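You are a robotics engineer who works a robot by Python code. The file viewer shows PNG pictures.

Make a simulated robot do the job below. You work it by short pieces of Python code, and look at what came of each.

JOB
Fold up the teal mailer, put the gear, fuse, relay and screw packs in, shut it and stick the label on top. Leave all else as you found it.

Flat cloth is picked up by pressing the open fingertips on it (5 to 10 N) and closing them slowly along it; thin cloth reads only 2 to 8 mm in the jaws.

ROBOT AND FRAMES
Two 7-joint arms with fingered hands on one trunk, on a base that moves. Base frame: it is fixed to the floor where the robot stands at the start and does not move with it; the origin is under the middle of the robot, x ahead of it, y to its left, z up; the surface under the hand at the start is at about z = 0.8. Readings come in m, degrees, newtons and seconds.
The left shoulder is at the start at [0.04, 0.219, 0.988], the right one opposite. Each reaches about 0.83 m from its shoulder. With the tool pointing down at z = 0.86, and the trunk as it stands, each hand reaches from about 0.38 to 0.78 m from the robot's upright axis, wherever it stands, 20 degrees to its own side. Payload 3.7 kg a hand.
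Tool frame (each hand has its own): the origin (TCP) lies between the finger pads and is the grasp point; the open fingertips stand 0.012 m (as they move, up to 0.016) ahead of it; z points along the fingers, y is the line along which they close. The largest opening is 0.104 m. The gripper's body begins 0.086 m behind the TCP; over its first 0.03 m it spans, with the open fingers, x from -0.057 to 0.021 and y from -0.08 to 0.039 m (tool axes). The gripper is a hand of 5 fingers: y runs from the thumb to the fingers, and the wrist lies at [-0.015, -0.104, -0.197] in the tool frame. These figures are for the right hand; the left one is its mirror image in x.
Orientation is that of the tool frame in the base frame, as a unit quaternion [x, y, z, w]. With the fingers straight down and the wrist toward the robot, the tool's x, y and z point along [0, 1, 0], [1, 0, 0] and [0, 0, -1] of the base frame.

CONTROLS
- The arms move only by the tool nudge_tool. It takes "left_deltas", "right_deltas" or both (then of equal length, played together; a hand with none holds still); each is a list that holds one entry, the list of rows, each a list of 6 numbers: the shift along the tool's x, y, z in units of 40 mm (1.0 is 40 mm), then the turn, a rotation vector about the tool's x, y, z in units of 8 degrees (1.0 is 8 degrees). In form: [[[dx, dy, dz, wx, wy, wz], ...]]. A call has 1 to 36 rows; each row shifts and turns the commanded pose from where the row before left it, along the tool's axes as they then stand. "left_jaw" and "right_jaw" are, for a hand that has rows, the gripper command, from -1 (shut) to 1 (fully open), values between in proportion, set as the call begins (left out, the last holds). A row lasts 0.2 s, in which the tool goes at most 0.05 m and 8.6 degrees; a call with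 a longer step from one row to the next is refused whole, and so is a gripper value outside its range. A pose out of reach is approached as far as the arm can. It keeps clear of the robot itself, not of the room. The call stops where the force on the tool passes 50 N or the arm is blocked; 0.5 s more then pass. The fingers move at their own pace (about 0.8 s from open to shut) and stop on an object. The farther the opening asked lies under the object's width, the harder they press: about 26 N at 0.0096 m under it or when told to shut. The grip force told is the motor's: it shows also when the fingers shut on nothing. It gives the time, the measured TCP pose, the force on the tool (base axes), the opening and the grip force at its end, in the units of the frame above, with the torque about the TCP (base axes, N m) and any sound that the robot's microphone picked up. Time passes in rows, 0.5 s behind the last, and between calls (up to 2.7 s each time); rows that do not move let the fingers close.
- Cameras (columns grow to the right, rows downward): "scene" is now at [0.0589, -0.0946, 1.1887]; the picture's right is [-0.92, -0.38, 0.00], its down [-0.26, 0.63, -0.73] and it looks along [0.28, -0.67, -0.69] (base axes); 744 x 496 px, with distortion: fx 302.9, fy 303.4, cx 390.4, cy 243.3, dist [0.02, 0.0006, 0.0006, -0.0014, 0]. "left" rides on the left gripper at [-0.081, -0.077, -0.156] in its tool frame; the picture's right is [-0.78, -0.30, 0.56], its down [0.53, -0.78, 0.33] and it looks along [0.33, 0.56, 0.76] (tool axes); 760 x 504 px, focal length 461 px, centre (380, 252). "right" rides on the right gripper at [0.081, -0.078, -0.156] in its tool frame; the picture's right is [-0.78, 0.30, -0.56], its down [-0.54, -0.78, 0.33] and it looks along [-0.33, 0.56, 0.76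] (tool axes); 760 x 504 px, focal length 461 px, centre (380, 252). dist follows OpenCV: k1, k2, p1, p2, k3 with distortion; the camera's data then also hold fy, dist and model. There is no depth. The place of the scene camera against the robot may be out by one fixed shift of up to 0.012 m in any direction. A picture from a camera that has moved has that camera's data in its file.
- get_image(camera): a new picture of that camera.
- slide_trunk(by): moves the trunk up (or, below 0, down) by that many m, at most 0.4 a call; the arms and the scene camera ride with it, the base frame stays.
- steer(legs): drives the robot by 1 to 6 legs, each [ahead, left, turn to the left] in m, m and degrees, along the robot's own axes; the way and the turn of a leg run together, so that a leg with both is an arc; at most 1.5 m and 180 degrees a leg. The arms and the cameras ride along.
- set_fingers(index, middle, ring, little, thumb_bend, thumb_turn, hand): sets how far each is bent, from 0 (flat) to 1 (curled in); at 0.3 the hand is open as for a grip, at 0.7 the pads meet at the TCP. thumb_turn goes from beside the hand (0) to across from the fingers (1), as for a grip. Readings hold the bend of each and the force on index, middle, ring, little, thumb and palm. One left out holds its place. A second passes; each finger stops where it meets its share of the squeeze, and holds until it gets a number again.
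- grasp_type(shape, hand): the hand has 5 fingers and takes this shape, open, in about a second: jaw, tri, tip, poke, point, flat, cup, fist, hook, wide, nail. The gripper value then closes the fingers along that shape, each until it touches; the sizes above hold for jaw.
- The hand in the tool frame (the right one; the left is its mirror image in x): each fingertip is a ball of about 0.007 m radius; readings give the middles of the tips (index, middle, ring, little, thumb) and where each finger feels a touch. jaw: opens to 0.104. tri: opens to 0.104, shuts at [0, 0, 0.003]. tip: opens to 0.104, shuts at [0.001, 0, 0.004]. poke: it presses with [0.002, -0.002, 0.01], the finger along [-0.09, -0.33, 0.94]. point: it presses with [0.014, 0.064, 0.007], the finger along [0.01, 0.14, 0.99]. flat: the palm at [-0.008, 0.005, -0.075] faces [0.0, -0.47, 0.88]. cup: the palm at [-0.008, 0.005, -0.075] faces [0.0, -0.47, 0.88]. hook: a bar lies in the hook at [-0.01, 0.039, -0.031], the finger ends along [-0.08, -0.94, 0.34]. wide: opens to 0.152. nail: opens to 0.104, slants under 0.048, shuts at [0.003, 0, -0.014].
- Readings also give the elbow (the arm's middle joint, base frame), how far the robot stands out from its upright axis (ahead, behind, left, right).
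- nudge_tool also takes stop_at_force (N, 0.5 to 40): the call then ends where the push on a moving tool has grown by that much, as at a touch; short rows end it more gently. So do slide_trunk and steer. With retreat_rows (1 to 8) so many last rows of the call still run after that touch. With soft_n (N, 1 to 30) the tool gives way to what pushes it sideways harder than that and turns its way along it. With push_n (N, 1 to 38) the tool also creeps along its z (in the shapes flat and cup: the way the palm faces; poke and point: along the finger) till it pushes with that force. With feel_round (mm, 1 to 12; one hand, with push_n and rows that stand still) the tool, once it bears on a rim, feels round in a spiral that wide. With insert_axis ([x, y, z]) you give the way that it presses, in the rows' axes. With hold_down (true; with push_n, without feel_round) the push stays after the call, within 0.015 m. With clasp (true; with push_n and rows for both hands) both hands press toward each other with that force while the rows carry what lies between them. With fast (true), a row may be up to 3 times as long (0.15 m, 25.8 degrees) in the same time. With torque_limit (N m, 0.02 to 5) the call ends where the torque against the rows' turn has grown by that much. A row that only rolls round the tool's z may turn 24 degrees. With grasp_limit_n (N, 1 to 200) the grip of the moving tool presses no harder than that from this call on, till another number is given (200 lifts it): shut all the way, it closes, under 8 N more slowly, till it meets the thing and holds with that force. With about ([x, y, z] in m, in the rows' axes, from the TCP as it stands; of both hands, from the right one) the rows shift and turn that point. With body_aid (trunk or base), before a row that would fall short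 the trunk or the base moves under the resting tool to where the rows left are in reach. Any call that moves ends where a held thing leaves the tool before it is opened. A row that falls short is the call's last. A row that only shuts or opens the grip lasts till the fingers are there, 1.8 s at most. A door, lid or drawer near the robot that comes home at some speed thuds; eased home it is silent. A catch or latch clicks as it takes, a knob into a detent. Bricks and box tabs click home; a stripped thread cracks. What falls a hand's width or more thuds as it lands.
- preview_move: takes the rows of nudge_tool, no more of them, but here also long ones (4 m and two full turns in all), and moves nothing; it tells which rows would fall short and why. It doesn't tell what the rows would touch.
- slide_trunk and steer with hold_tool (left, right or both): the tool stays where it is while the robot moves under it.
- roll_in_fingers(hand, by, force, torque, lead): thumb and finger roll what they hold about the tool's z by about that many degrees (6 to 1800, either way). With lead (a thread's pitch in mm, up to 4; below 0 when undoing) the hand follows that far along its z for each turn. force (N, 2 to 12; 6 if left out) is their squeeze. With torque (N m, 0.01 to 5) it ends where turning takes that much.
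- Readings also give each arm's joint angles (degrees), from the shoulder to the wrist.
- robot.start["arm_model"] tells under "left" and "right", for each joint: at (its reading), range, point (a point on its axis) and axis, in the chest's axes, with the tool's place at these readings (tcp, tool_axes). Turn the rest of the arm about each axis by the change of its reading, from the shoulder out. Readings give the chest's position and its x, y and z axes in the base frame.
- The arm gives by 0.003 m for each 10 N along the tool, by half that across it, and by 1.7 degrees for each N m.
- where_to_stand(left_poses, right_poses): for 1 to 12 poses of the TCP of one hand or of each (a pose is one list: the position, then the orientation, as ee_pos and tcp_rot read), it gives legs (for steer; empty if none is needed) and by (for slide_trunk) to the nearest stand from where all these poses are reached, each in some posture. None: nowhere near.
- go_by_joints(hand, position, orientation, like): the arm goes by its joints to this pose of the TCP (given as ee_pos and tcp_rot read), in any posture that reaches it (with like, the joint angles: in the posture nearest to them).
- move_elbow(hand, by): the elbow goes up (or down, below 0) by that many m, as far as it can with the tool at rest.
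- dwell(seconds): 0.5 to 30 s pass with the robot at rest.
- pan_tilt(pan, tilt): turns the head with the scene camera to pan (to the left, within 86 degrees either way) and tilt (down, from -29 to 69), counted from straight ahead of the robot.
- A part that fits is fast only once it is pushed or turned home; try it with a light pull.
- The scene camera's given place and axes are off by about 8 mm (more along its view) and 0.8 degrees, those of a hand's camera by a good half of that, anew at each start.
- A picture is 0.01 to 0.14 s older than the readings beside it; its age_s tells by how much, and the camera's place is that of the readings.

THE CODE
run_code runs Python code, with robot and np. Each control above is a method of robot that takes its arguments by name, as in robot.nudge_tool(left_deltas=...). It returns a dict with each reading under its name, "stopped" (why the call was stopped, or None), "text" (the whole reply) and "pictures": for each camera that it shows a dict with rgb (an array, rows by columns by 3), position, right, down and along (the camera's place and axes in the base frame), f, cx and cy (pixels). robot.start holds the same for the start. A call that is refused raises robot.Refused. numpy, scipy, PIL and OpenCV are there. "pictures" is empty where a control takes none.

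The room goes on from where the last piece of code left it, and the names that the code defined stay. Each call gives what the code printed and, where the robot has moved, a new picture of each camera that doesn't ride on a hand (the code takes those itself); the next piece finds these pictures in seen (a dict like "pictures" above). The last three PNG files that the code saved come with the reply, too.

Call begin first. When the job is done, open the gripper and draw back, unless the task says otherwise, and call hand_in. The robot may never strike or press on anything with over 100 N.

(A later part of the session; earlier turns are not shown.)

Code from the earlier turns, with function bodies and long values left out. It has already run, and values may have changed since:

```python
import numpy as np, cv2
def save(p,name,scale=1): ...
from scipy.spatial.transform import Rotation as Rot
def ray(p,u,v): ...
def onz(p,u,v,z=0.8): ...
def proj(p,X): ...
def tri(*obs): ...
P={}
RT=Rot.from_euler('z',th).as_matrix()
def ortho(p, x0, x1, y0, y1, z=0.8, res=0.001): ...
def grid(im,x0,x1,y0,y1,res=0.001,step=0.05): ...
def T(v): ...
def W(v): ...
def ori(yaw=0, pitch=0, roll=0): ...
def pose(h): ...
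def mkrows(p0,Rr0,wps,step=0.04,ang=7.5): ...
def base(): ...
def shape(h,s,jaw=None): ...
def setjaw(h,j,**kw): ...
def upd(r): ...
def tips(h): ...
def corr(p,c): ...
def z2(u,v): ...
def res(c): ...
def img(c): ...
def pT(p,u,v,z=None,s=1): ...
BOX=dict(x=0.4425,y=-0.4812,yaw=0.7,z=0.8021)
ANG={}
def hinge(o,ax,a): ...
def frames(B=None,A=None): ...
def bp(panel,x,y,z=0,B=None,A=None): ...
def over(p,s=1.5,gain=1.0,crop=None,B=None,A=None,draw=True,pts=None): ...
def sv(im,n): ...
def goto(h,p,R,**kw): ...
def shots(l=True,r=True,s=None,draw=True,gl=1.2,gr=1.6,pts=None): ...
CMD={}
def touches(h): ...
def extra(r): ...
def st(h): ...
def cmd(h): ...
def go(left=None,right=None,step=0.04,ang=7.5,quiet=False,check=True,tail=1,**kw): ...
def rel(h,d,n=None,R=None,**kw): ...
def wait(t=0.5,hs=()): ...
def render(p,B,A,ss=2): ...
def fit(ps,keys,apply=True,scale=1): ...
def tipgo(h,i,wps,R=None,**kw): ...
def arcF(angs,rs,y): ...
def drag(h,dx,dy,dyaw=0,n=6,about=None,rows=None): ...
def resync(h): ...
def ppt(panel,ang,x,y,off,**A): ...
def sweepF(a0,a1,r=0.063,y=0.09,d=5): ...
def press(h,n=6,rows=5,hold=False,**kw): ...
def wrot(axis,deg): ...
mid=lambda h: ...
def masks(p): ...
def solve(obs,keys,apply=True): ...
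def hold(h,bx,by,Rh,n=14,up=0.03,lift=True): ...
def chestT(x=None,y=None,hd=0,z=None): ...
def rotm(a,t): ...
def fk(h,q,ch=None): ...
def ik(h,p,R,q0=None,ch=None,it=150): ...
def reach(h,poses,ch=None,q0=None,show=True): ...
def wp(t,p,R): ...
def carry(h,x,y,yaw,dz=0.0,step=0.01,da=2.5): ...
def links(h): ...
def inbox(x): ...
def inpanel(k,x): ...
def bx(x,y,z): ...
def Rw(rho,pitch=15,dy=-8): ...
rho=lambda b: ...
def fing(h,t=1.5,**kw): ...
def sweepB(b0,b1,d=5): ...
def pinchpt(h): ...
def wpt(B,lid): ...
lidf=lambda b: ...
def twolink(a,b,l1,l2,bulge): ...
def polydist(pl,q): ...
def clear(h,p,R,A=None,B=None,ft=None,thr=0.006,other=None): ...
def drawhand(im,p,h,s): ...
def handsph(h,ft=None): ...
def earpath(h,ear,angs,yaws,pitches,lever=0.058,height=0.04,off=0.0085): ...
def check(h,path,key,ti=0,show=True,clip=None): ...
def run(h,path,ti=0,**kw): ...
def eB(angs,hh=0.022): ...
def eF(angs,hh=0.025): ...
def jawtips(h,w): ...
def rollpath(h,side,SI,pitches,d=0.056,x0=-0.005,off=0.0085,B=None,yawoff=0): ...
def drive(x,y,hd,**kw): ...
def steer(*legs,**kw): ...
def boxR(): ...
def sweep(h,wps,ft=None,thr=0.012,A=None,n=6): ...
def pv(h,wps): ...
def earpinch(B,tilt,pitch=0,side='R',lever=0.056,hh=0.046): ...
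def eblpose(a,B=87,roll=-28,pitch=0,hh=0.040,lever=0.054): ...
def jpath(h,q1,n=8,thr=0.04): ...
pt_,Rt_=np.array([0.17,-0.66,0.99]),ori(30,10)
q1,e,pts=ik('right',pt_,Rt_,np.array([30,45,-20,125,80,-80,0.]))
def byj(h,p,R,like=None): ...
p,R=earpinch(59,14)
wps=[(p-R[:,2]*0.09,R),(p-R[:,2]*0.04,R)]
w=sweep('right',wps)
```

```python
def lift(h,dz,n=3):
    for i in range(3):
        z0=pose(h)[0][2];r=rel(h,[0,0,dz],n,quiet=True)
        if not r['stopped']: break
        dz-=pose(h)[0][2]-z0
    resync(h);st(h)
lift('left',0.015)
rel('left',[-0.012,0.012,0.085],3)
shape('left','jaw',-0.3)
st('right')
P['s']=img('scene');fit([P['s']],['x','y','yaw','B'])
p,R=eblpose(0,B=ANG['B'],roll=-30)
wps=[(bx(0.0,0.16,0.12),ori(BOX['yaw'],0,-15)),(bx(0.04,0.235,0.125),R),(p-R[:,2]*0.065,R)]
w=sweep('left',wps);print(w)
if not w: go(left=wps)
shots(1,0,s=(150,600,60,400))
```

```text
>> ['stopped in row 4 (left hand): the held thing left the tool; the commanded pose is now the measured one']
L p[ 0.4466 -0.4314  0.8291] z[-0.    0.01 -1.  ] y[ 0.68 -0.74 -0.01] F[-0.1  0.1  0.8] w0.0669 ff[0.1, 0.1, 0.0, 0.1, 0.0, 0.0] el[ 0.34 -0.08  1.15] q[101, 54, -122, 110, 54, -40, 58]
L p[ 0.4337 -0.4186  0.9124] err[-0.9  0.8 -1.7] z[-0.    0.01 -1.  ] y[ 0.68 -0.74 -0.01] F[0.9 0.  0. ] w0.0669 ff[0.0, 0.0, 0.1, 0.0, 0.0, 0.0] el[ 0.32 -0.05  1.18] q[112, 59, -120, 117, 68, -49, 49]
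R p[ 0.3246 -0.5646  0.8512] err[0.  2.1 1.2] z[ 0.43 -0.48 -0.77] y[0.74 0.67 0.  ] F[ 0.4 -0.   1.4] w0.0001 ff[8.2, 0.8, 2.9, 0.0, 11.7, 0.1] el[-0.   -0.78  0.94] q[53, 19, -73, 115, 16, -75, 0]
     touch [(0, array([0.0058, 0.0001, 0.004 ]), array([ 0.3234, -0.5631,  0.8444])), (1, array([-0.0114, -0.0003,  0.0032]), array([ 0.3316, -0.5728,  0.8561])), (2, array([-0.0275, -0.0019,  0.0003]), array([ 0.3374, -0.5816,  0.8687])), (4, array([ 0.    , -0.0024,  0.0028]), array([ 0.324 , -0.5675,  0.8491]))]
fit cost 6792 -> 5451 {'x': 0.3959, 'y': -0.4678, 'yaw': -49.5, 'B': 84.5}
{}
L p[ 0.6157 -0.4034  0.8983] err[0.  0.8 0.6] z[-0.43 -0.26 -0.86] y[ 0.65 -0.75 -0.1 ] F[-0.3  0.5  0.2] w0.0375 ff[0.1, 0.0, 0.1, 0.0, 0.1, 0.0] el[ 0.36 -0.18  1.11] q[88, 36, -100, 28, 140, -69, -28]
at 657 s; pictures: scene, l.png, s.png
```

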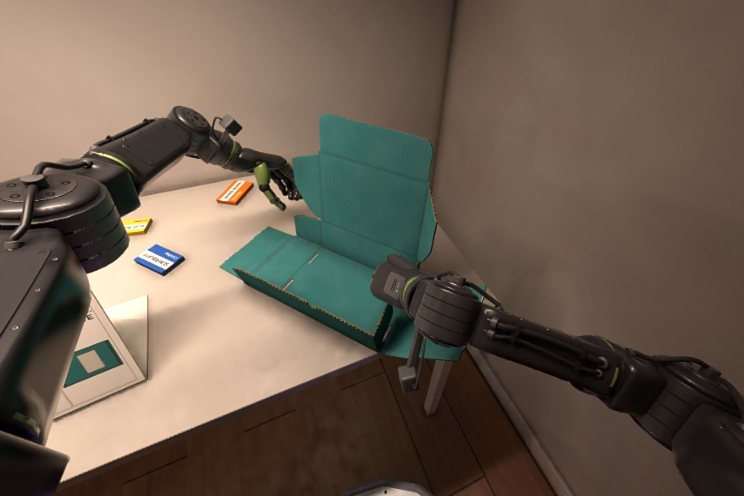

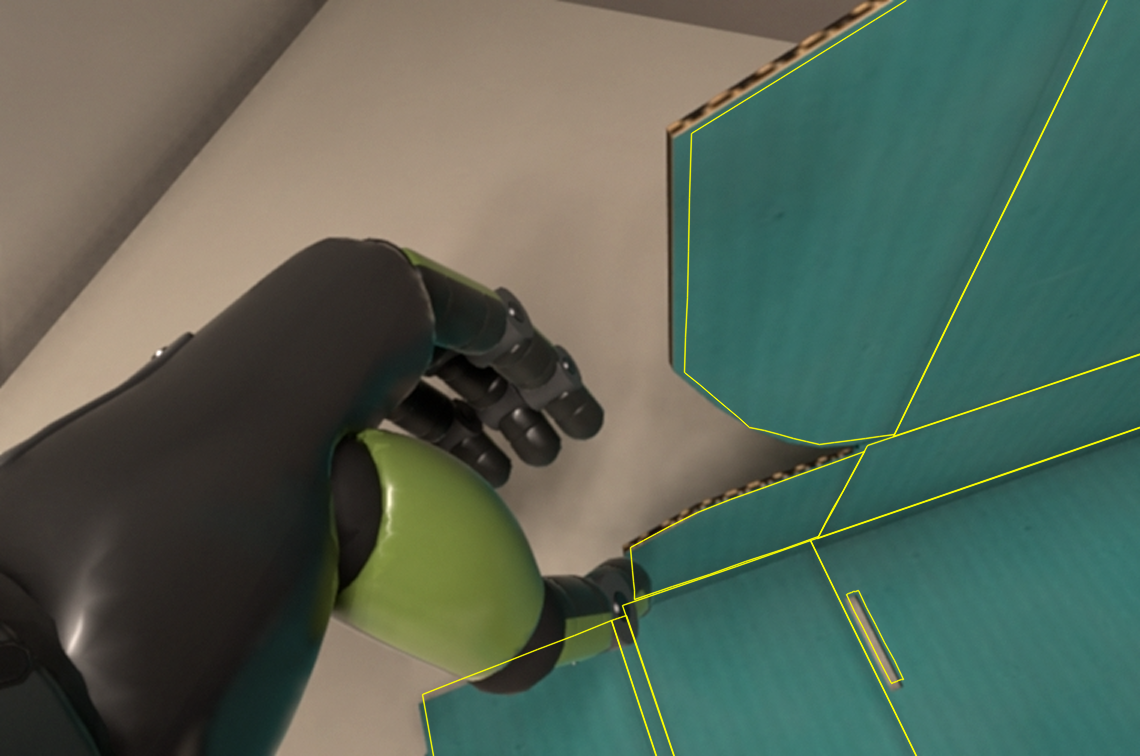

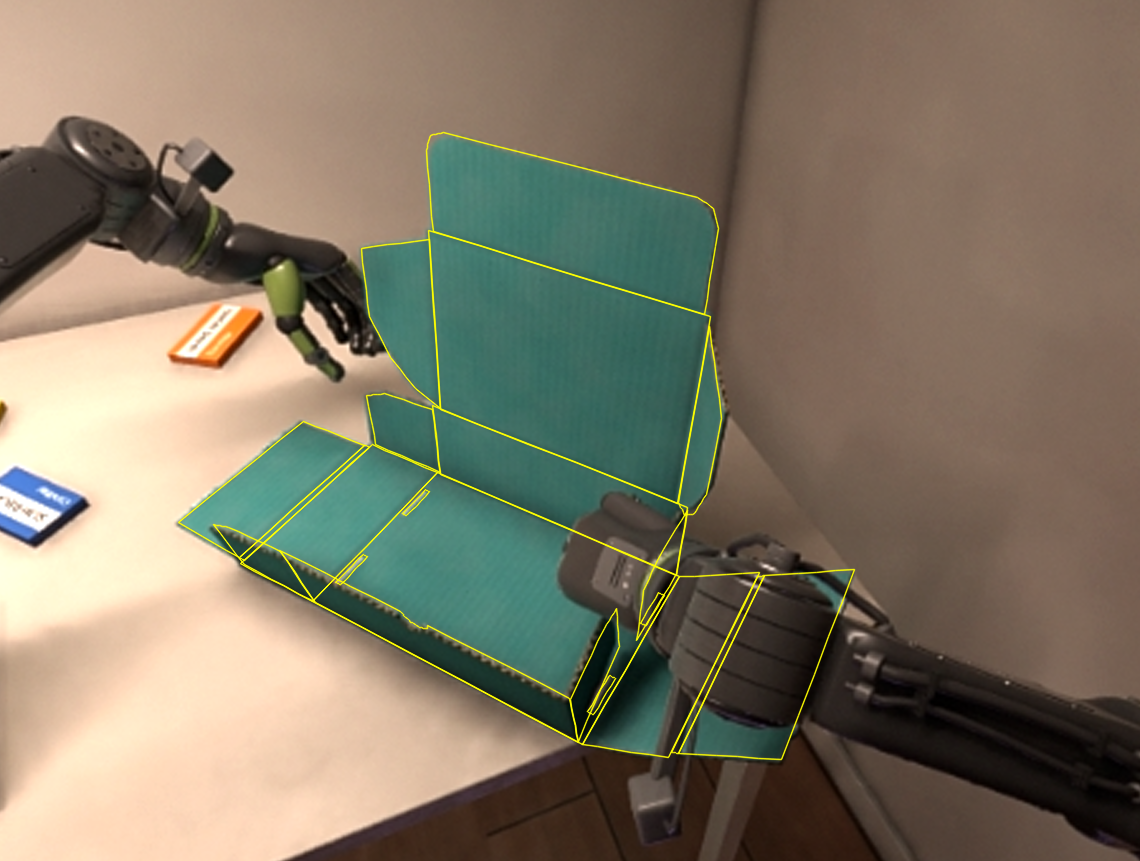

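```python
Bh=84.5
def EB(a,B=None): return eblpose(a,B=Bh if B is None else B,roll=-30,hh=0.038,lever=0.051)
p,R=EB(0);print(clear('left',p,R,thr=0.008))
go(left=[(p,R,5)],stop_at_force=4)
setjaw('left',-1,grasp_limit_n=18);wait(0.8,['left','right'])
go(left=[EB(a)+(1,) for a in range(5,61,5)],stop_at_force=8)
st('right')
ANG['eBL']=58
P['s']=img('scene');fit([P['s']],['x','y','yaw','B'])
shots(1,0,s=(150,600,60,400))
```

```text
{}
L p[ 0.5858 -0.4209  0.8392] err[ 0.8  2.1 -0.4] z[-0.43 -0.26 -0.86] y[ 0.65 -0.75 -0.1 ] F[-0.1 -0.6 -1.2] w0.0375 ff[0.1, 0.0, 0.0, 0.0, 0.0, 0.1] el[ 0.36 -0.15  1.09] q[82, 41, -99, 43, 137, -56, -24]
L p[ 0.5857 -0.4224  0.8396] err[ 0.6  0.6 -0. ] z[-0.43 -0.26 -0.86] y[ 0.65 -0.76 -0.09] F[-0.2 -1.5  0.8] w0.0 ff[7.8, 4.7, 2.0, 0.1, 15.0, 0.0] el[ 0.36 -0.15  1.09] q[82, 41, -99, 43, 138, -57, -24]
     touch [(0, array([-0.0052, -0.0002,  0.0026]), array([ 0.5812, -0.4261,  0.84  ])), (1, array([ 0.0111, -0.0018,  0.0028]), array([ 0.5903, -0.4152,  0.8318])), (2, array([ 0.0266, -0.0031, -0.0005]), array([ 0.6006, -0.404 ,  0.8271])), (4, array([ 0.0001, -0.0034,  0.0018]), array([ 0.5828, -0.4203,  0.8383]))]
R p[ 0.3246 -0.5648  0.8516] err[-0.   1.8  1.6] z[ 0.43 -0.48 -0.77] y[0.74 0.67 0.  ] F[-0.7 -0.2  3. ] w0.0 ff[8.4, 1.0, 2.1, 0.0, 11.7, 0.0] el[-0.   -0.78  0.94] q[53, 19, -73, 116, 16, -75, 0]
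     touch [(0, array([0.0067, 0.    , 0.0036]), array([ 0.3227, -0.5627,  0.8445])), (1, array([-0.0111, -0.0004,  0.0032]), array([ 0.3314, -0.5729,  0.8563])), (2, array([-0.0265, -0.0022,  0.    ]), array([ 0.3365, -0.5813,  0.8686])), (4, array([-0.0006, -0.0036,  0.0019]), array([ 0.323 , -0.5684,  0.8505]))]
   >> ["stopped in row 6 (left hand): the force on the tool changed by as much as was asked; the commanded pose now lies on the row's line, as far along as the tool got"]
L p[ 0.5725 -0.41    0.8411] z[-0.29 -0.37 -0.88] y[ 0.87 -0.49 -0.08] F[-0.2  0.1  3.5] w0.0 ff[7.3, 5.3, 3.2, 0.0, 16.8, 0.0] el[ 0.34 -0.09  1.12] q[92, 54, -113, 72, 120, -31, 12]
     touch [(0, array([-0.005 , -0.001 ,  0.0023]), array([ 0.569 , -0.4143,  0.8415])), (1, array([ 0.0111, -0.0011,  0.0032]), array([ 0.5751, -0.4019,  0.8332])), (2, array([ 0.0273, -0.0012, -0.0003]), array([ 0.5825, -0.3878,  0.8287])), (4, array([ 0.0007, -0.0037,  0.0027]), array([ 0.5688, -0.4087,  0.8387]))]
R p[ 0.325  -0.5649  0.8518] err[0.4 1.7 1.8] z[ 0.43 -0.48 -0.77] y[0.74 0.67 0.  ] F[ 0.6 -0.4  1.3] w0.0 ff[8.4, 0.9, 2.2, 0.0, 11.6, 0.0] el[-0.   -0.78  0.94] q[53, 19, -73, 116, 16, -75, 0]
     touch [(0, array([ 0.0062, -0.0003,  0.0035]), array([ 0.3231, -0.5633,  0.8451])), (1, array([-0.0105, -0.001 ,  0.0031]), array([ 0.331 , -0.5731,  0.8562])), (2, array([-0.0268, -0.002 ,  0.0001]), array([ 0.3373, -0.5816,  0.8689])), (4, array([-0.0008, -0.003 ,  0.0028]), array([ 0.3244, -0.5687,  0.8502]))]
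fit cost 6569 -> 6398 {'x': 0.3967, 'y': -0.4669, 'yaw': -49.6, 'B': 83.5}
at 665 s; pictures: scene, l.png, s.png
```

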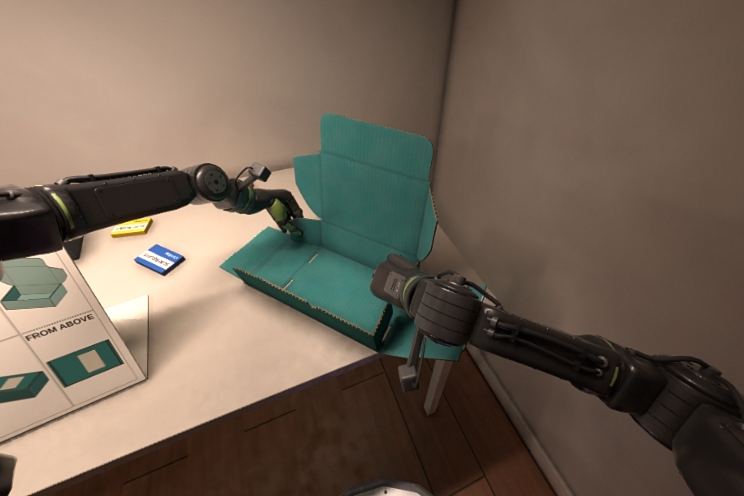

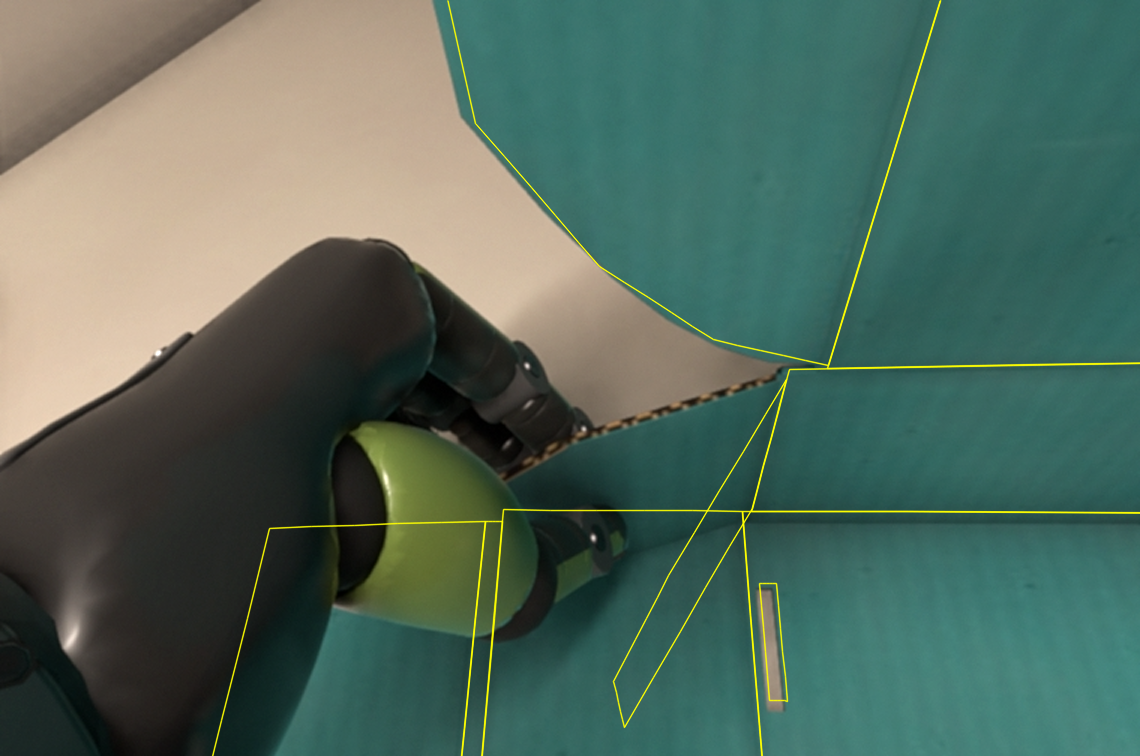

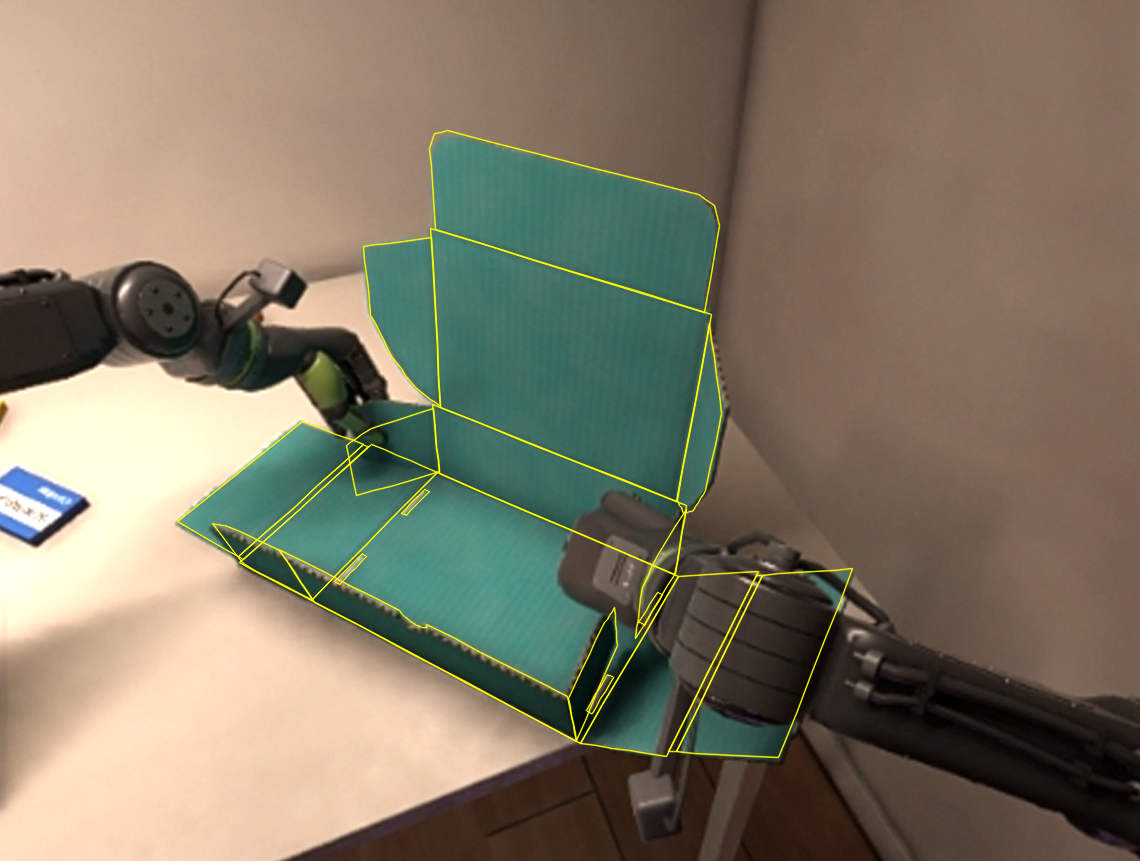

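```python
def about(h,pt,axis,deg,n):
    p,R=cmd(h);out=[]
    for i in range(1,n+1):
        Q=Rot.from_rotvec(np.radians(deg*i/n)*np.array(axis)/np.linalg.norm(axis)).as_matrix()
        out.append((pt+Q@(p-pt),Q@R,1))
    return out
def earaxis(side='L'):
    sy=1 if side=='L' else -1
    a=bp('B',0.082,sy*0.122);b=bp('B',0.161,sy*0.122);return a,(b-a)*sy
def hyaw(h):
    R=cmd(h)[1];return np.degrees(np.arctan2(R[1,1],R[0,1]))
print(hyaw('left')-BOX['yaw'])
a_,ax_=earaxis()
go(left=about('left',a_,ax_,45,18),stop_at_force=14)
st('right');print(hyaw('left')-BOX['yaw'])
ANG['eBL']=hyaw('left')-BOX['yaw']
P['s']=img('scene');fit([P['s']],['x','y','yaw','B'])
shots(1,0,s=(150,600,60,400))
```

```text
20.12795969455503
L p[ 0.5345 -0.4032  0.8456] err[0.5 0.6 1.1] z[ 0.1  -0.41 -0.91] y[ 0.96  0.26 -0.02] F[0.  0.2 2.8] w0.0 ff[7.2, 5.7, 3.4, 0.0, 16.5, 0.1] el[ 0.34 -0.08  1.13] q[94, 56, -116, 104, 39, -56, 126]
     touch [(0, array([-0.0047, -0.0018,  0.0039]), array([ 0.5343, -0.4094,  0.8441])), (1, array([ 0.0111, -0.0013,  0.0032]), array([ 0.5308, -0.3952,  0.8381])), (2, array([ 0.0283, -0.0002, -0.0001]), array([ 0.5273, -0.3785,  0.8338])), (4, array([-0.0004, -0.0043,  0.003 ]), array([ 0.5307, -0.406 ,  0.8431]))]
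R p[ 0.3253 -0.5642  0.8512] err[0.8 2.4 1.2] z[ 0.43 -0.48 -0.77] y[0.74 0.67 0.  ] F[1.2 0.5 1.5] w0.0 ff[8.1, 0.8, 2.1, 0.1, 11.1, 0.0] el[-0.   -0.78  0.94] q[52, 19, -74, 115, 15, -74, 0]
     touch [(0, array([ 0.0059, -0.0001,  0.0036]), array([ 0.3238, -0.5627,  0.8447])), (1, array([-0.0107, -0.0014,  0.0027]), array([ 0.331 , -0.5726,  0.856 ])), (2, array([-0.0275, -0.0024, -0.0006]), array([ 0.3374, -0.5812,  0.8693])), (4, array([ 0.0008, -0.0022,  0.0031]), array([ 0.3246, -0.5667,  0.8483]))]
65.05687360411687
fit cost 6696 -> 6168 {'x': 0.3973, 'y': -0.4687, 'yaw': -50.1, 'B': 84.9}
at 669 s; pictures: scene, l.png, s.png
```

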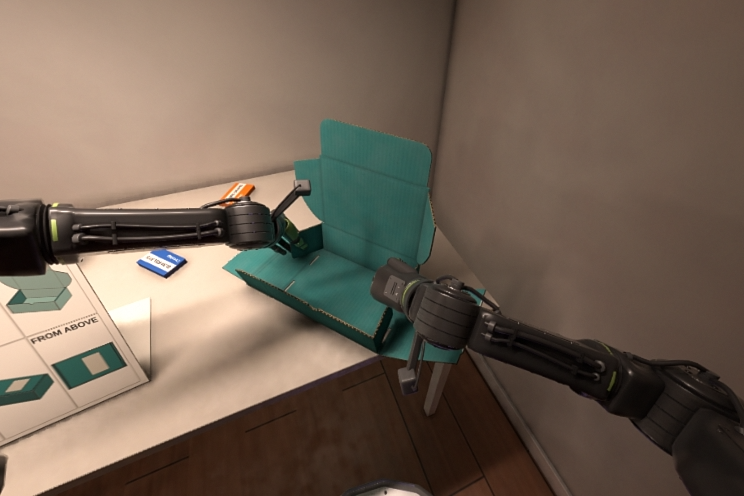

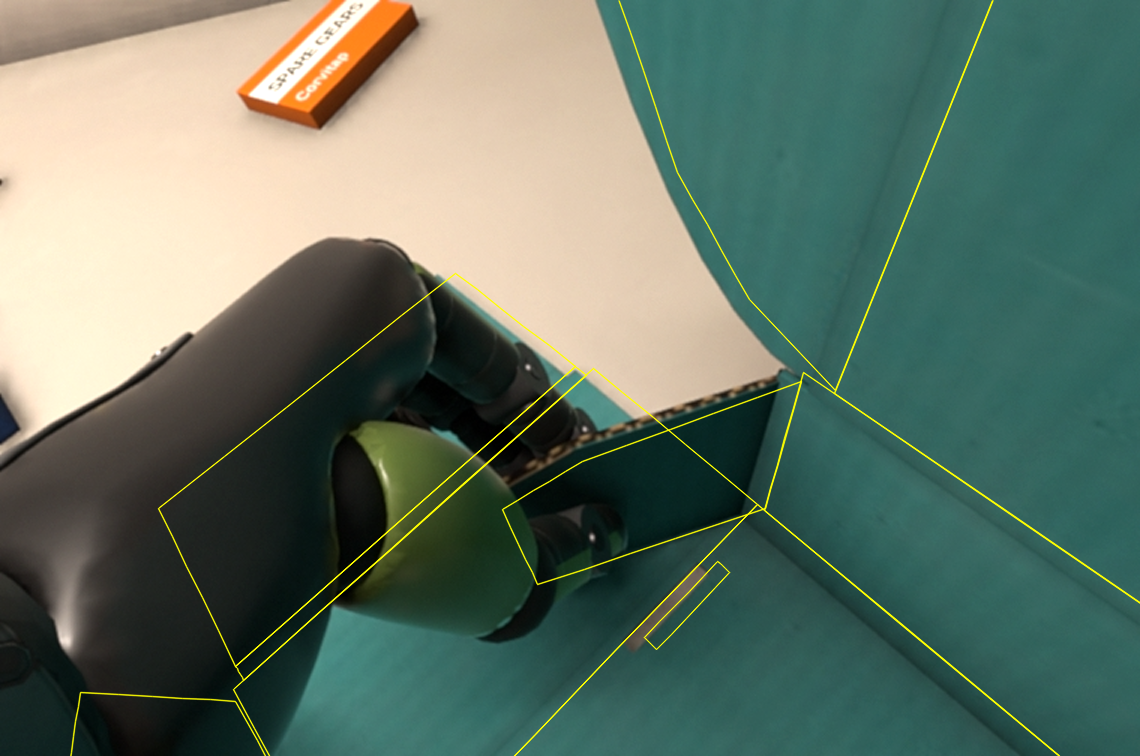

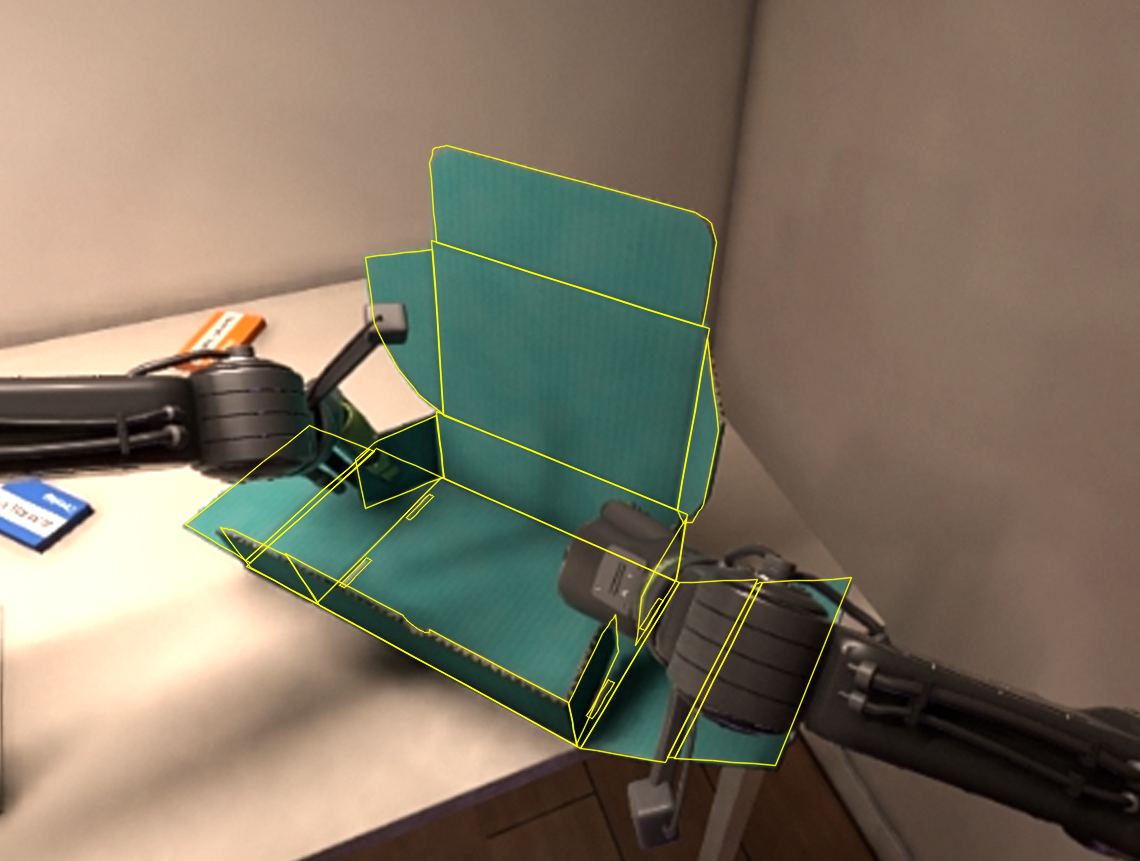

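```python
solve([(P['l'],632,646,1.5,(0,0),'base',0.026,0.119),(P['l'],703,572,1.5,(0,0),'base',0.059,0.119)],['x','y'])
a_,ax_=earaxis()
wps=about('left',a_,ax_,44,18)
print({k:v for k,v in sweep('left',wps[2::3],thr=0.015,n=1).items() if 'eBL' not in k});print(pv('left',wps))
go(left=wps,stop_at_force=14)
st('right');print(hyaw('left')-BOX['yaw'])
ANG['eBL']=hyaw('left')-BOX['yaw']-3
shots(1,1,s=(150,600,60,400))
```

```text
{'x': 0.3966, 'y': -0.4627} res [-0.9  0.8  0.9 -1. ]
{'cam/lid': (7, 5), 'cam/tuck': (13, 5)}
every row is in reach
L p[ 0.5063 -0.4255  0.8461] err[ 1.4 -0.9  1.4] z[ 0.38 -0.18 -0.91] y[0.51 0.86 0.04] F[-1.4 -0.   3.9] w0.0 ff[6.8, 5.1, 3.0, 0.0, 15.5, 0.0] el[ 0.36 -0.2   1.12] q[89, 34, -109, 96, 50, -98, 164]
     touch [(0, array([-0.0049, -0.0017,  0.0032]), array([ 0.5104, -0.4299,  0.8451])), (1, array([ 0.0112, -0.0019,  0.0025]), array([ 0.4976, -0.4222,  0.8391])), (2, array([ 0.0286, -0.0011,  0.0002]), array([ 0.4837, -0.4127,  0.834 ])), (4, array([ 0.001 , -0.005 ,  0.0021]), array([ 0.5038, -0.4297,  0.8436]))]
R p[ 0.3248 -0.5658  0.8507] err[0.2 0.8 0.7] z[ 0.43 -0.48 -0.77] y[0.74 0.67 0.  ] F[ 0.2 -0.6  0.6] w0.0 ff[7.2, 1.3, 2.1, 0.0, 10.4, 0.1] el[-0.   -0.78  0.94] q[52, 19, -74, 115, 15, -74, 0]
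     touch [(0, array([0.0061, 0.    , 0.0042]), array([ 0.3235, -0.5643,  0.8436])), (1, array([-0.0106, -0.0014,  0.003 ]), array([ 0.3305, -0.5742,  0.8552])), (2, array([-0.0282, -0.0015, -0.0004]), array([ 0.338 , -0.5826,  0.8692])), (4, array([ 0.0004, -0.0037,  0.0036]), array([ 0.3234, -0.5697,  0.8477]))]
109.45044346419667
at 674 s; pictures: scene, l.png, r.png, s.png
```

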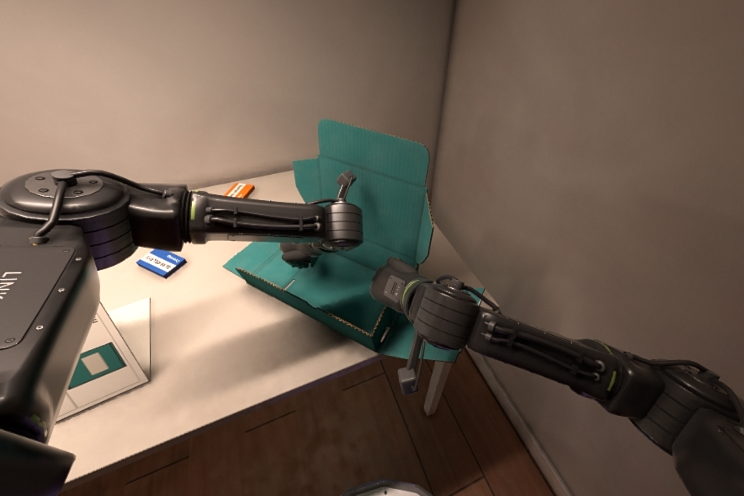

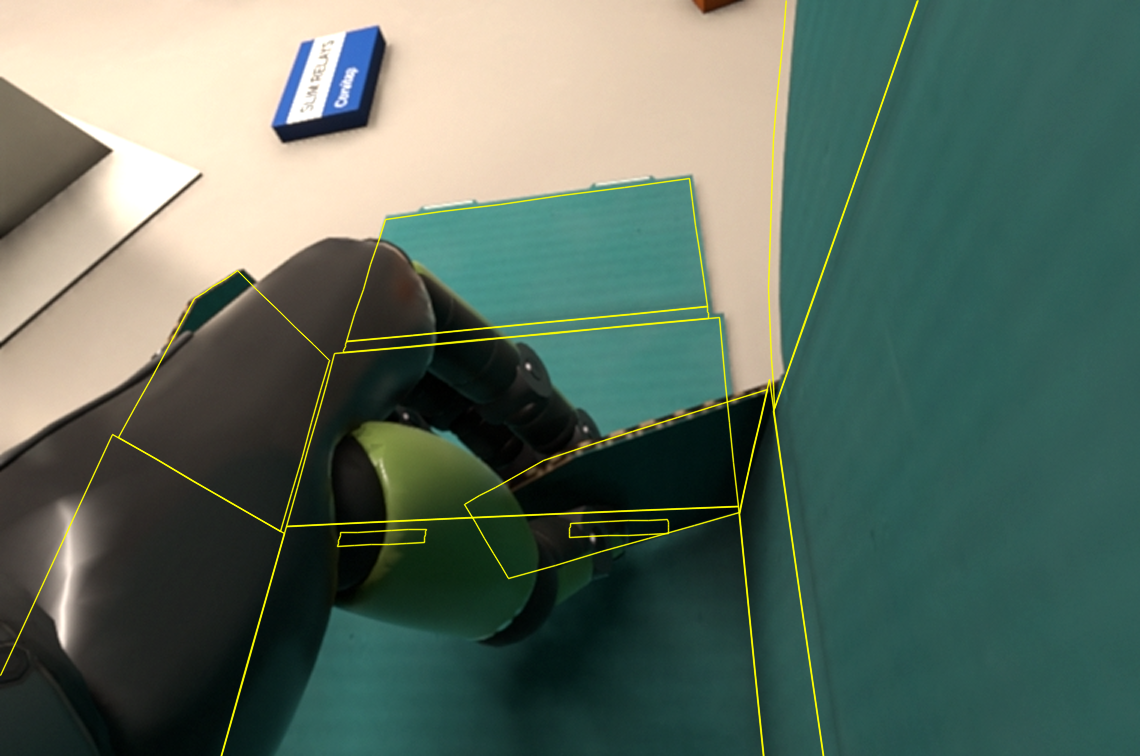

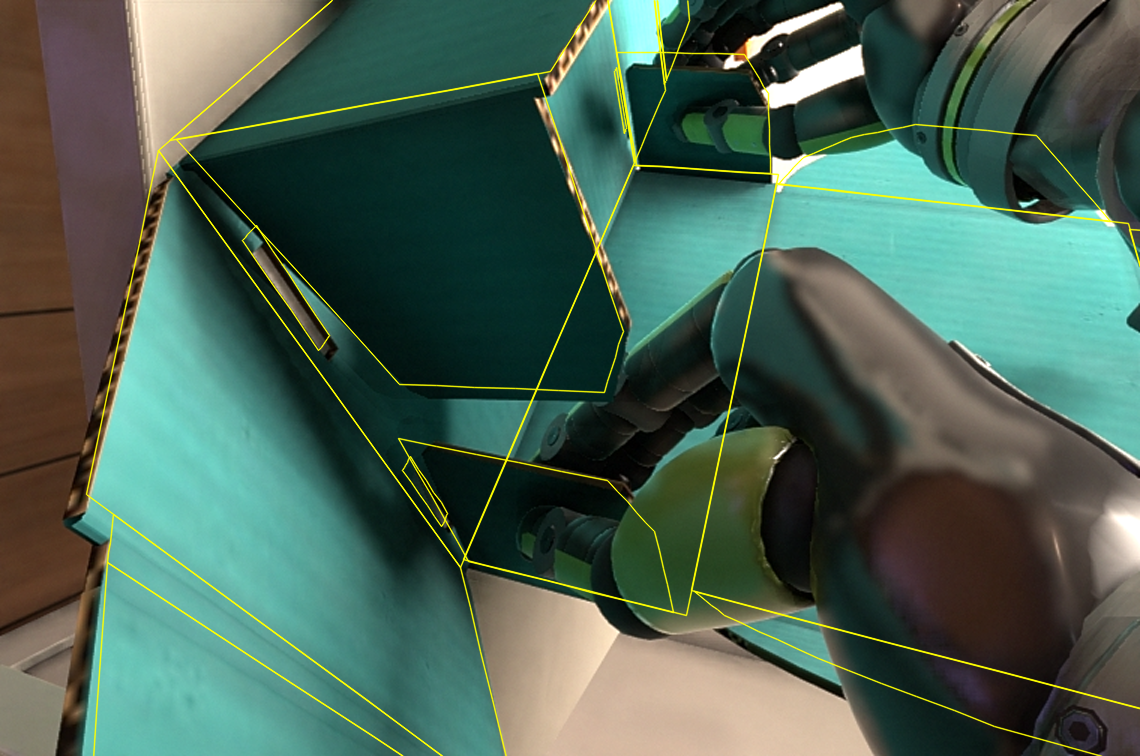

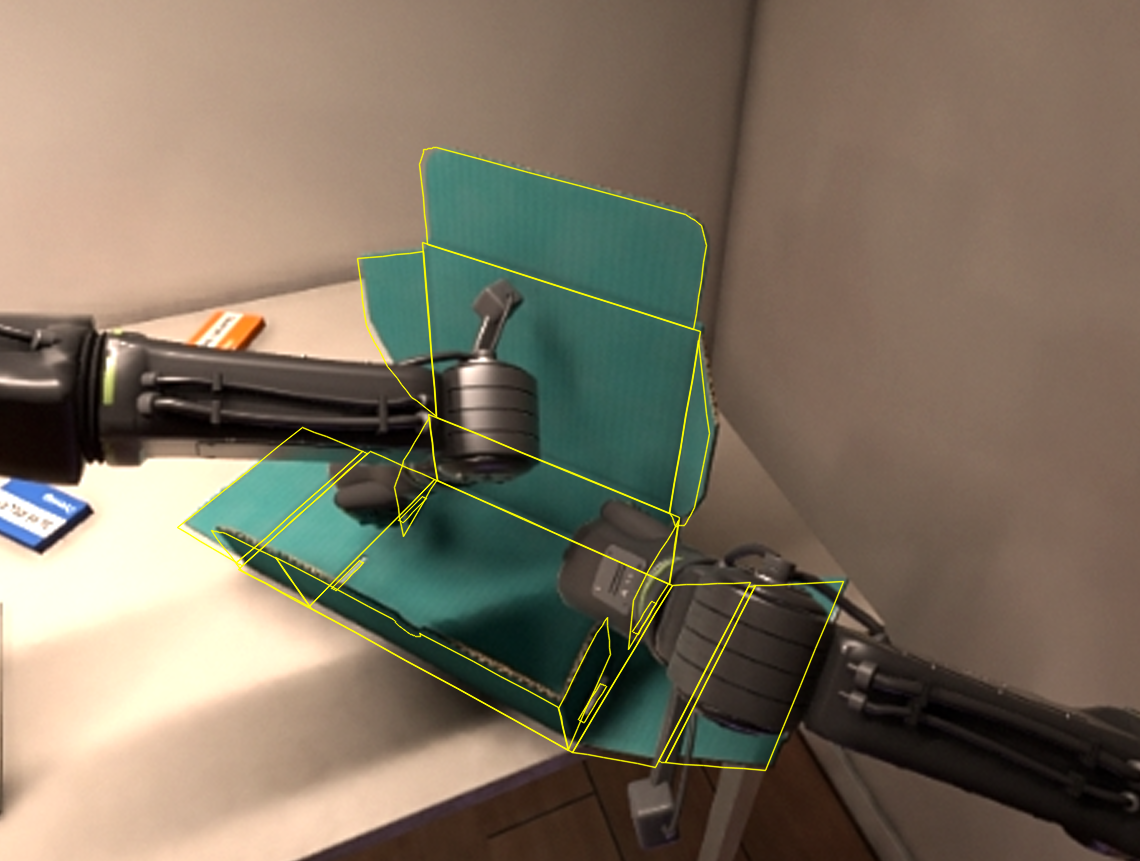

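```python
BOX.update(x=0.398,y=-0.4655)
setjaw('right',-0.35);wait(0.5,['left'])
p,R=cmd('right');go(right=[(p-R[:,2]*0.075,R,4)])
c0=bx(0.082,0,0);axb=boxR()@np.array([0,-1.,0])
go(left=about('left',c0,axb,6,6),stop_at_force=10)
press('left',13,6,insert_axis=list(cmd('left')[1].T@[0,0,-1.]))
ANG['B']=90;ANG['lid']=-1
P['s']=img('scene');fit([P['s']],['x','y','yaw','B','lid'])
shots(1,1,s=(150,600,60,400))
```

```text
L p[ 0.5066 -0.4256  0.8462] err[ 1.7 -1.   1.5] z[ 0.38 -0.18 -0.91] y[0.51 0.86 0.04] F[-0.8  0.4  2.7] w0.0 ff[6.9, 5.2, 2.9, 0.1, 15.6, 0.1] el[ 0.36 -0.2   1.12] q[89, 34, -109, 96, 50, -98, 164]
     touch [(0, array([-0.0052, -0.002 ,  0.0024]), array([ 0.5105, -0.4302,  0.8461])), (1, array([ 0.0105, -0.0003,  0.0045]), array([ 0.5   , -0.4217,  0.8377])), (2, array([ 0.0275, -0.0008,  0.0003]), array([ 0.485 , -0.4133,  0.8344])), (4, array([ 0.0014, -0.005 ,  0.003 ]), array([ 0.5041, -0.4298,  0.8427]))]
R p[ 0.2932 -0.5297  0.9092] err[1.  1.1 1.8] z[ 0.43 -0.48 -0.77] y[0.74 0.67 0.  ] F[-0.1  0.3  0.4] w0.0317 ff[0.0, 0.1, 0.0, 0.1, 0.0, 0.0] el[ 0.03 -0.76  0.96] q[56, 14, -71, 124, 19, -90, 3]
L p[ 0.5029 -0.4225  0.8406] err[ 0.7 -1.1  0.8] z[ 0.43 -0.25 -0.86] y[0.51 0.86 0.01] F[-1.4  0.3  2. ] w0.0 ff[7.6, 4.9, 2.3, 0.1, 14.9, 0.0] el[ 0.36 -0.18  1.1 ] q[88, 37, -109, 102, 45, -97, 170]
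     touch [(0, array([-0.0057, -0.0018,  0.0029]), array([ 0.5075, -0.4273,  0.8409])), (1, array([ 0.0106, -0.0018,  0.004 ]), array([ 0.4959, -0.4203,  0.8318])), (2, array([ 0.0269, -0.0026, -0.0001]), array([ 0.4816, -0.4127,  0.8272])), (4, array([ 0.0011, -0.004 ,  0.003 ]), array([ 0.5014, -0.4262,  0.8374]))]
L p[ 0.5026 -0.4202  0.8387] z[ 0.44 -0.25 -0.86] y[0.51 0.86 0.01] F[-3.2  0.7 12. ] w0.0 ff[8.8, 5.1, 2.6, 0.0, 16.9, 0.0] el[ 0.36 -0.18  1.1 ] q[87, 37, -109, 101, 45, -97, 170]
     touch [(0, array([-0.006 , -0.0007,  0.0029]), array([ 0.508 , -0.4242,  0.8392])), (1, array([ 0.0118, -0.0016,  0.0033]), array([ 0.4946, -0.4172,  0.8298])), (2, array([ 0.0278, -0.002 , -0.0004]), array([ 0.4809, -0.4096,  0.8249])), (4, array([-0.0005, -0.0041,  0.0032]), array([ 0.5023, -0.4248,  0.8362]))]
fit cost 7658 -> 4708 {'x': 0.4027, 'y': -0.4719, 'yaw': -48.9, 'B': 94.6, 'lid': -2.2}
at 680 s; pictures: scene, l.png, r.png, s.png
```

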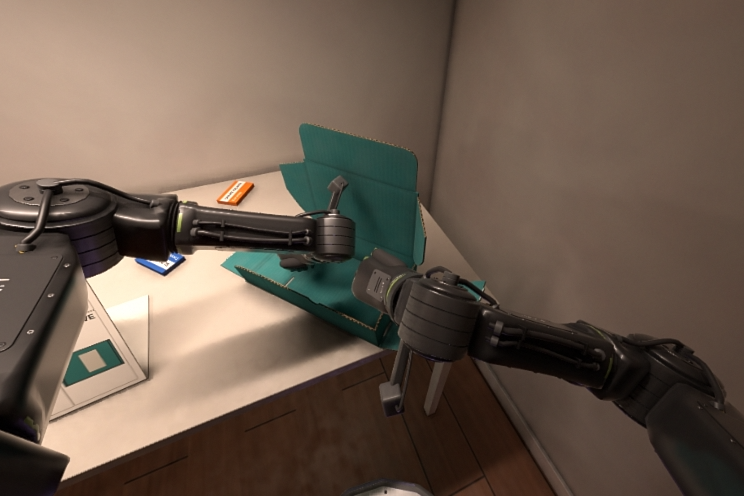

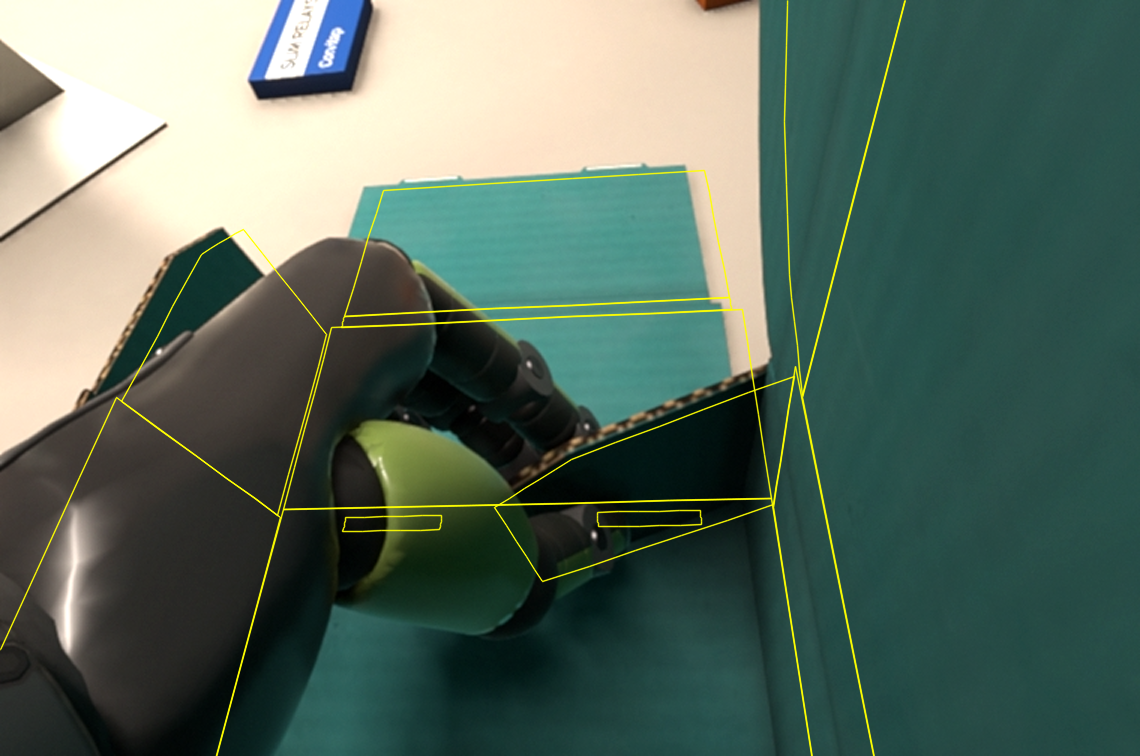

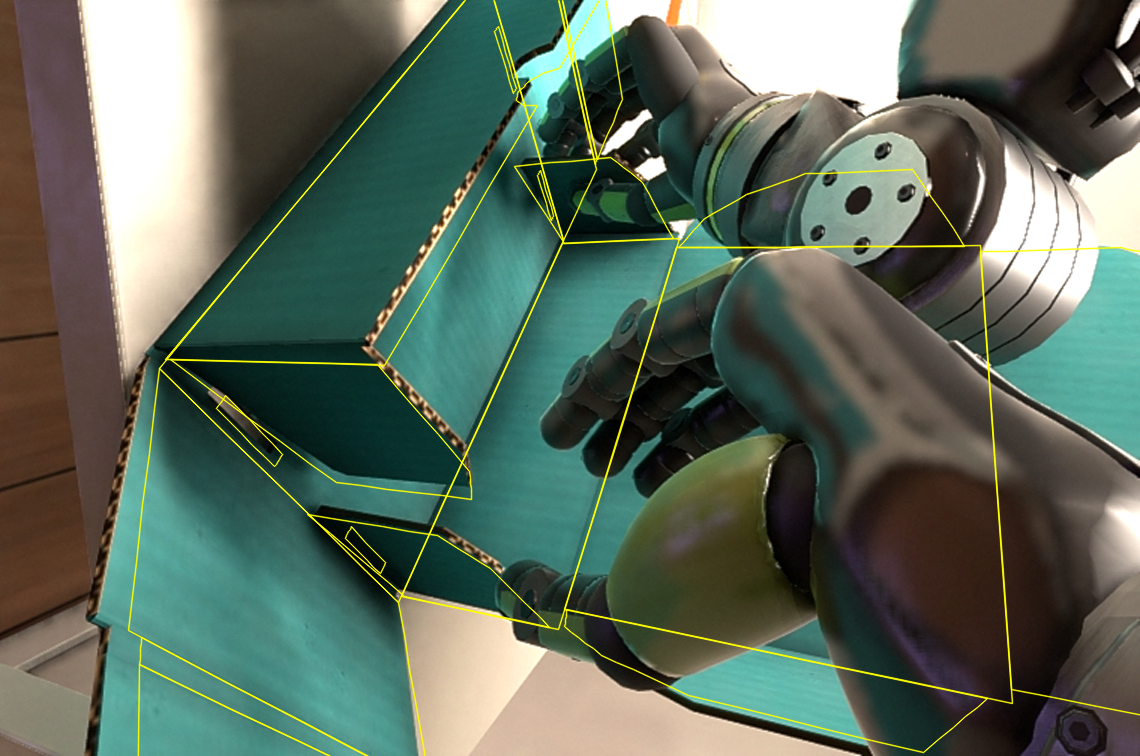

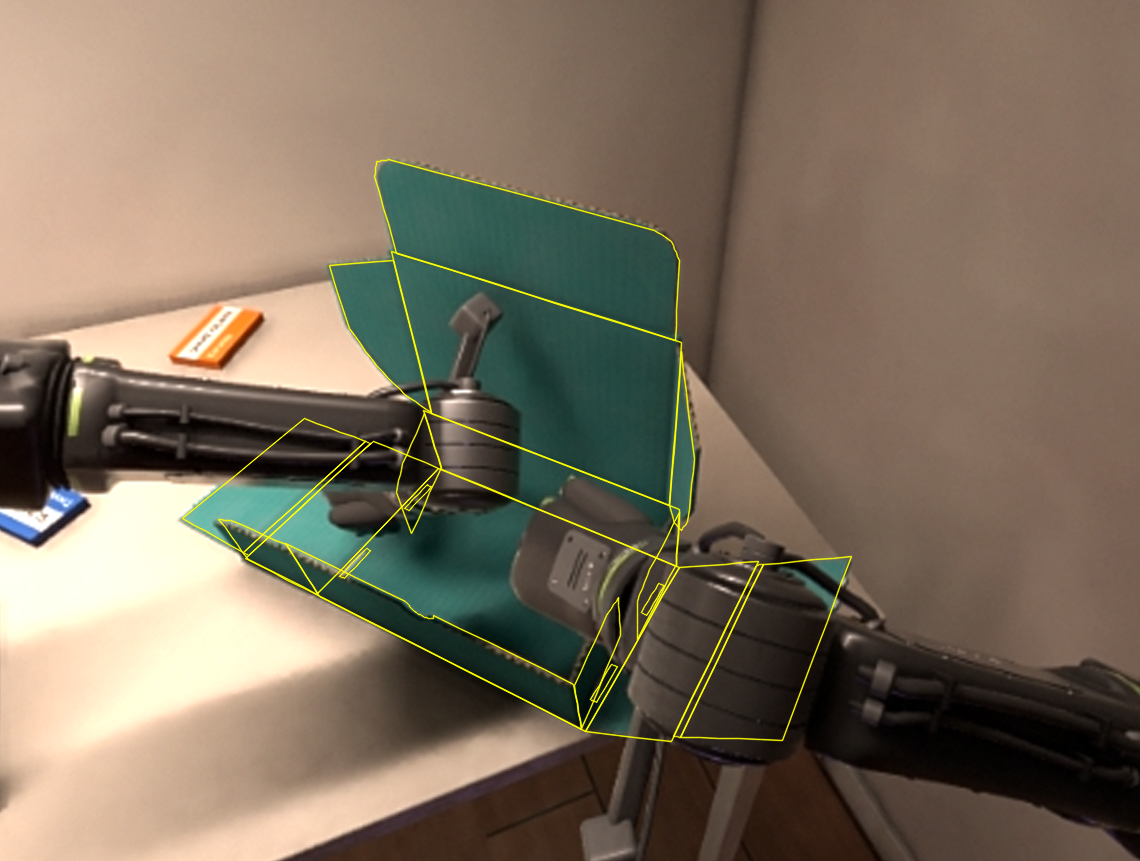

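```python
solve([(P['l'],363,186,1.5,(0,0),'IL',-0.075,0.286),(P['l'],686,165,1.5,(0,0),'IL',0.075,0.286),(P['l'],722,303,1.5,(0,0),'SL',0.082,0.204),(P['r'],93,618,1.5,(0,0),'SR',-0.082,-0.204),(P['r'],155,355,1.5,(0,0),'base',-0.082,-0.125),(P['r'],400,596,1.5,(0,0),'base',0.082,-0.125)],['x','y','yaw','SR'])
ANG.update(B=92,lid=0,F=83)
rel('right',[-0.06,-0.02,0.06],3)
shape('right','point');wait(0.5)
def wingpath(side,states,yaw,pitch=5,lx=0.262,w=0.054,off=0.0085):
    sy=1 if side=='L' else -1;out=[]
    for a,l in states:
        out.append((ppt('w'+side,a,lx,sy*(0.1135+w),off,lid=l),ori(BOX['yaw']+yaw,pitch),{'w'+side:min(a,58),'lid':l}))
    return out
wp=wingpath('right'[0].upper(),[(72,0),(58,0),(48,-4),(38,-8),(28,-12),(18,-16),(8,-20),(0,-24)],10)
check('right',wp,None)
```

```text
{'x': 0.4014, 'y': -0.4659, 'yaw': -48.4, 'SR': 32.4} res [ 2.7  1.3 -0.2  0.4 -0.3 -0.6  1.   2.9 -1.  -2.6 -1.5 -3.7]
R p[ 0.2337 -0.5484  0.968 ] err[1.5 2.3 0.6] z[ 0.43 -0.47 -0.77] y[0.74 0.67 0.  ] F[-0.3 -0.4  0.2] w0.0317 ff[0.1, 0.1, 0.0, 0.1, 0.1, 0.1] el[ 0.03 -0.78  0.98] q[60, 17, -63, 138, 28, -103, 5]
{'wR': 58, 'lid': 0} ik0.000 [  91    8  -83  117   54 -113  107] el [ 0.09 -0.76  1.13] {}
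{'wR': 58, 'lid': 0} ik0.000 [  91   10  -82  119   54 -113  107] el [ 0.08 -0.77  1.13] {'f0/wR': -2}
{'wR': 48, 'lid': -4} ik0.000 [  91   13  -82  120   54 -112  105] el [ 0.07 -0.78  1.13] {'f0/wR': 0}
{'wR': 38, 'lid': -8} ik0.000 [  91   15  -82  119   54 -110  103] el [ 0.06 -0.79  1.13] {'f0/wR': 1}
{'wR': 28, 'lid': -12} ik0.000 [  91   18  -82  119   54 -109  101] el [ 0.06 -0.8   1.13] {'f0/wR': 1}
{'wR': 18, 'lid': -16} ik0.000 [  91   20  -82  118   53 -106   98] el [ 0.05 -0.81  1.13] {'f0/wR': 1}
{'wR': 8, 'lid': -20} ik0.000 [  91   22  -82  117   52 -104   96] el [ 0.04 -0.81  1.13] {'f0/wR': 0}
{'wR': 0, 'lid': -24} ik0.000 [  90   23  -83  115   51 -102   94] el [ 0.03 -0.82  1.13] {'f0/wR': 1}
at 684 s; pictures: scene
```

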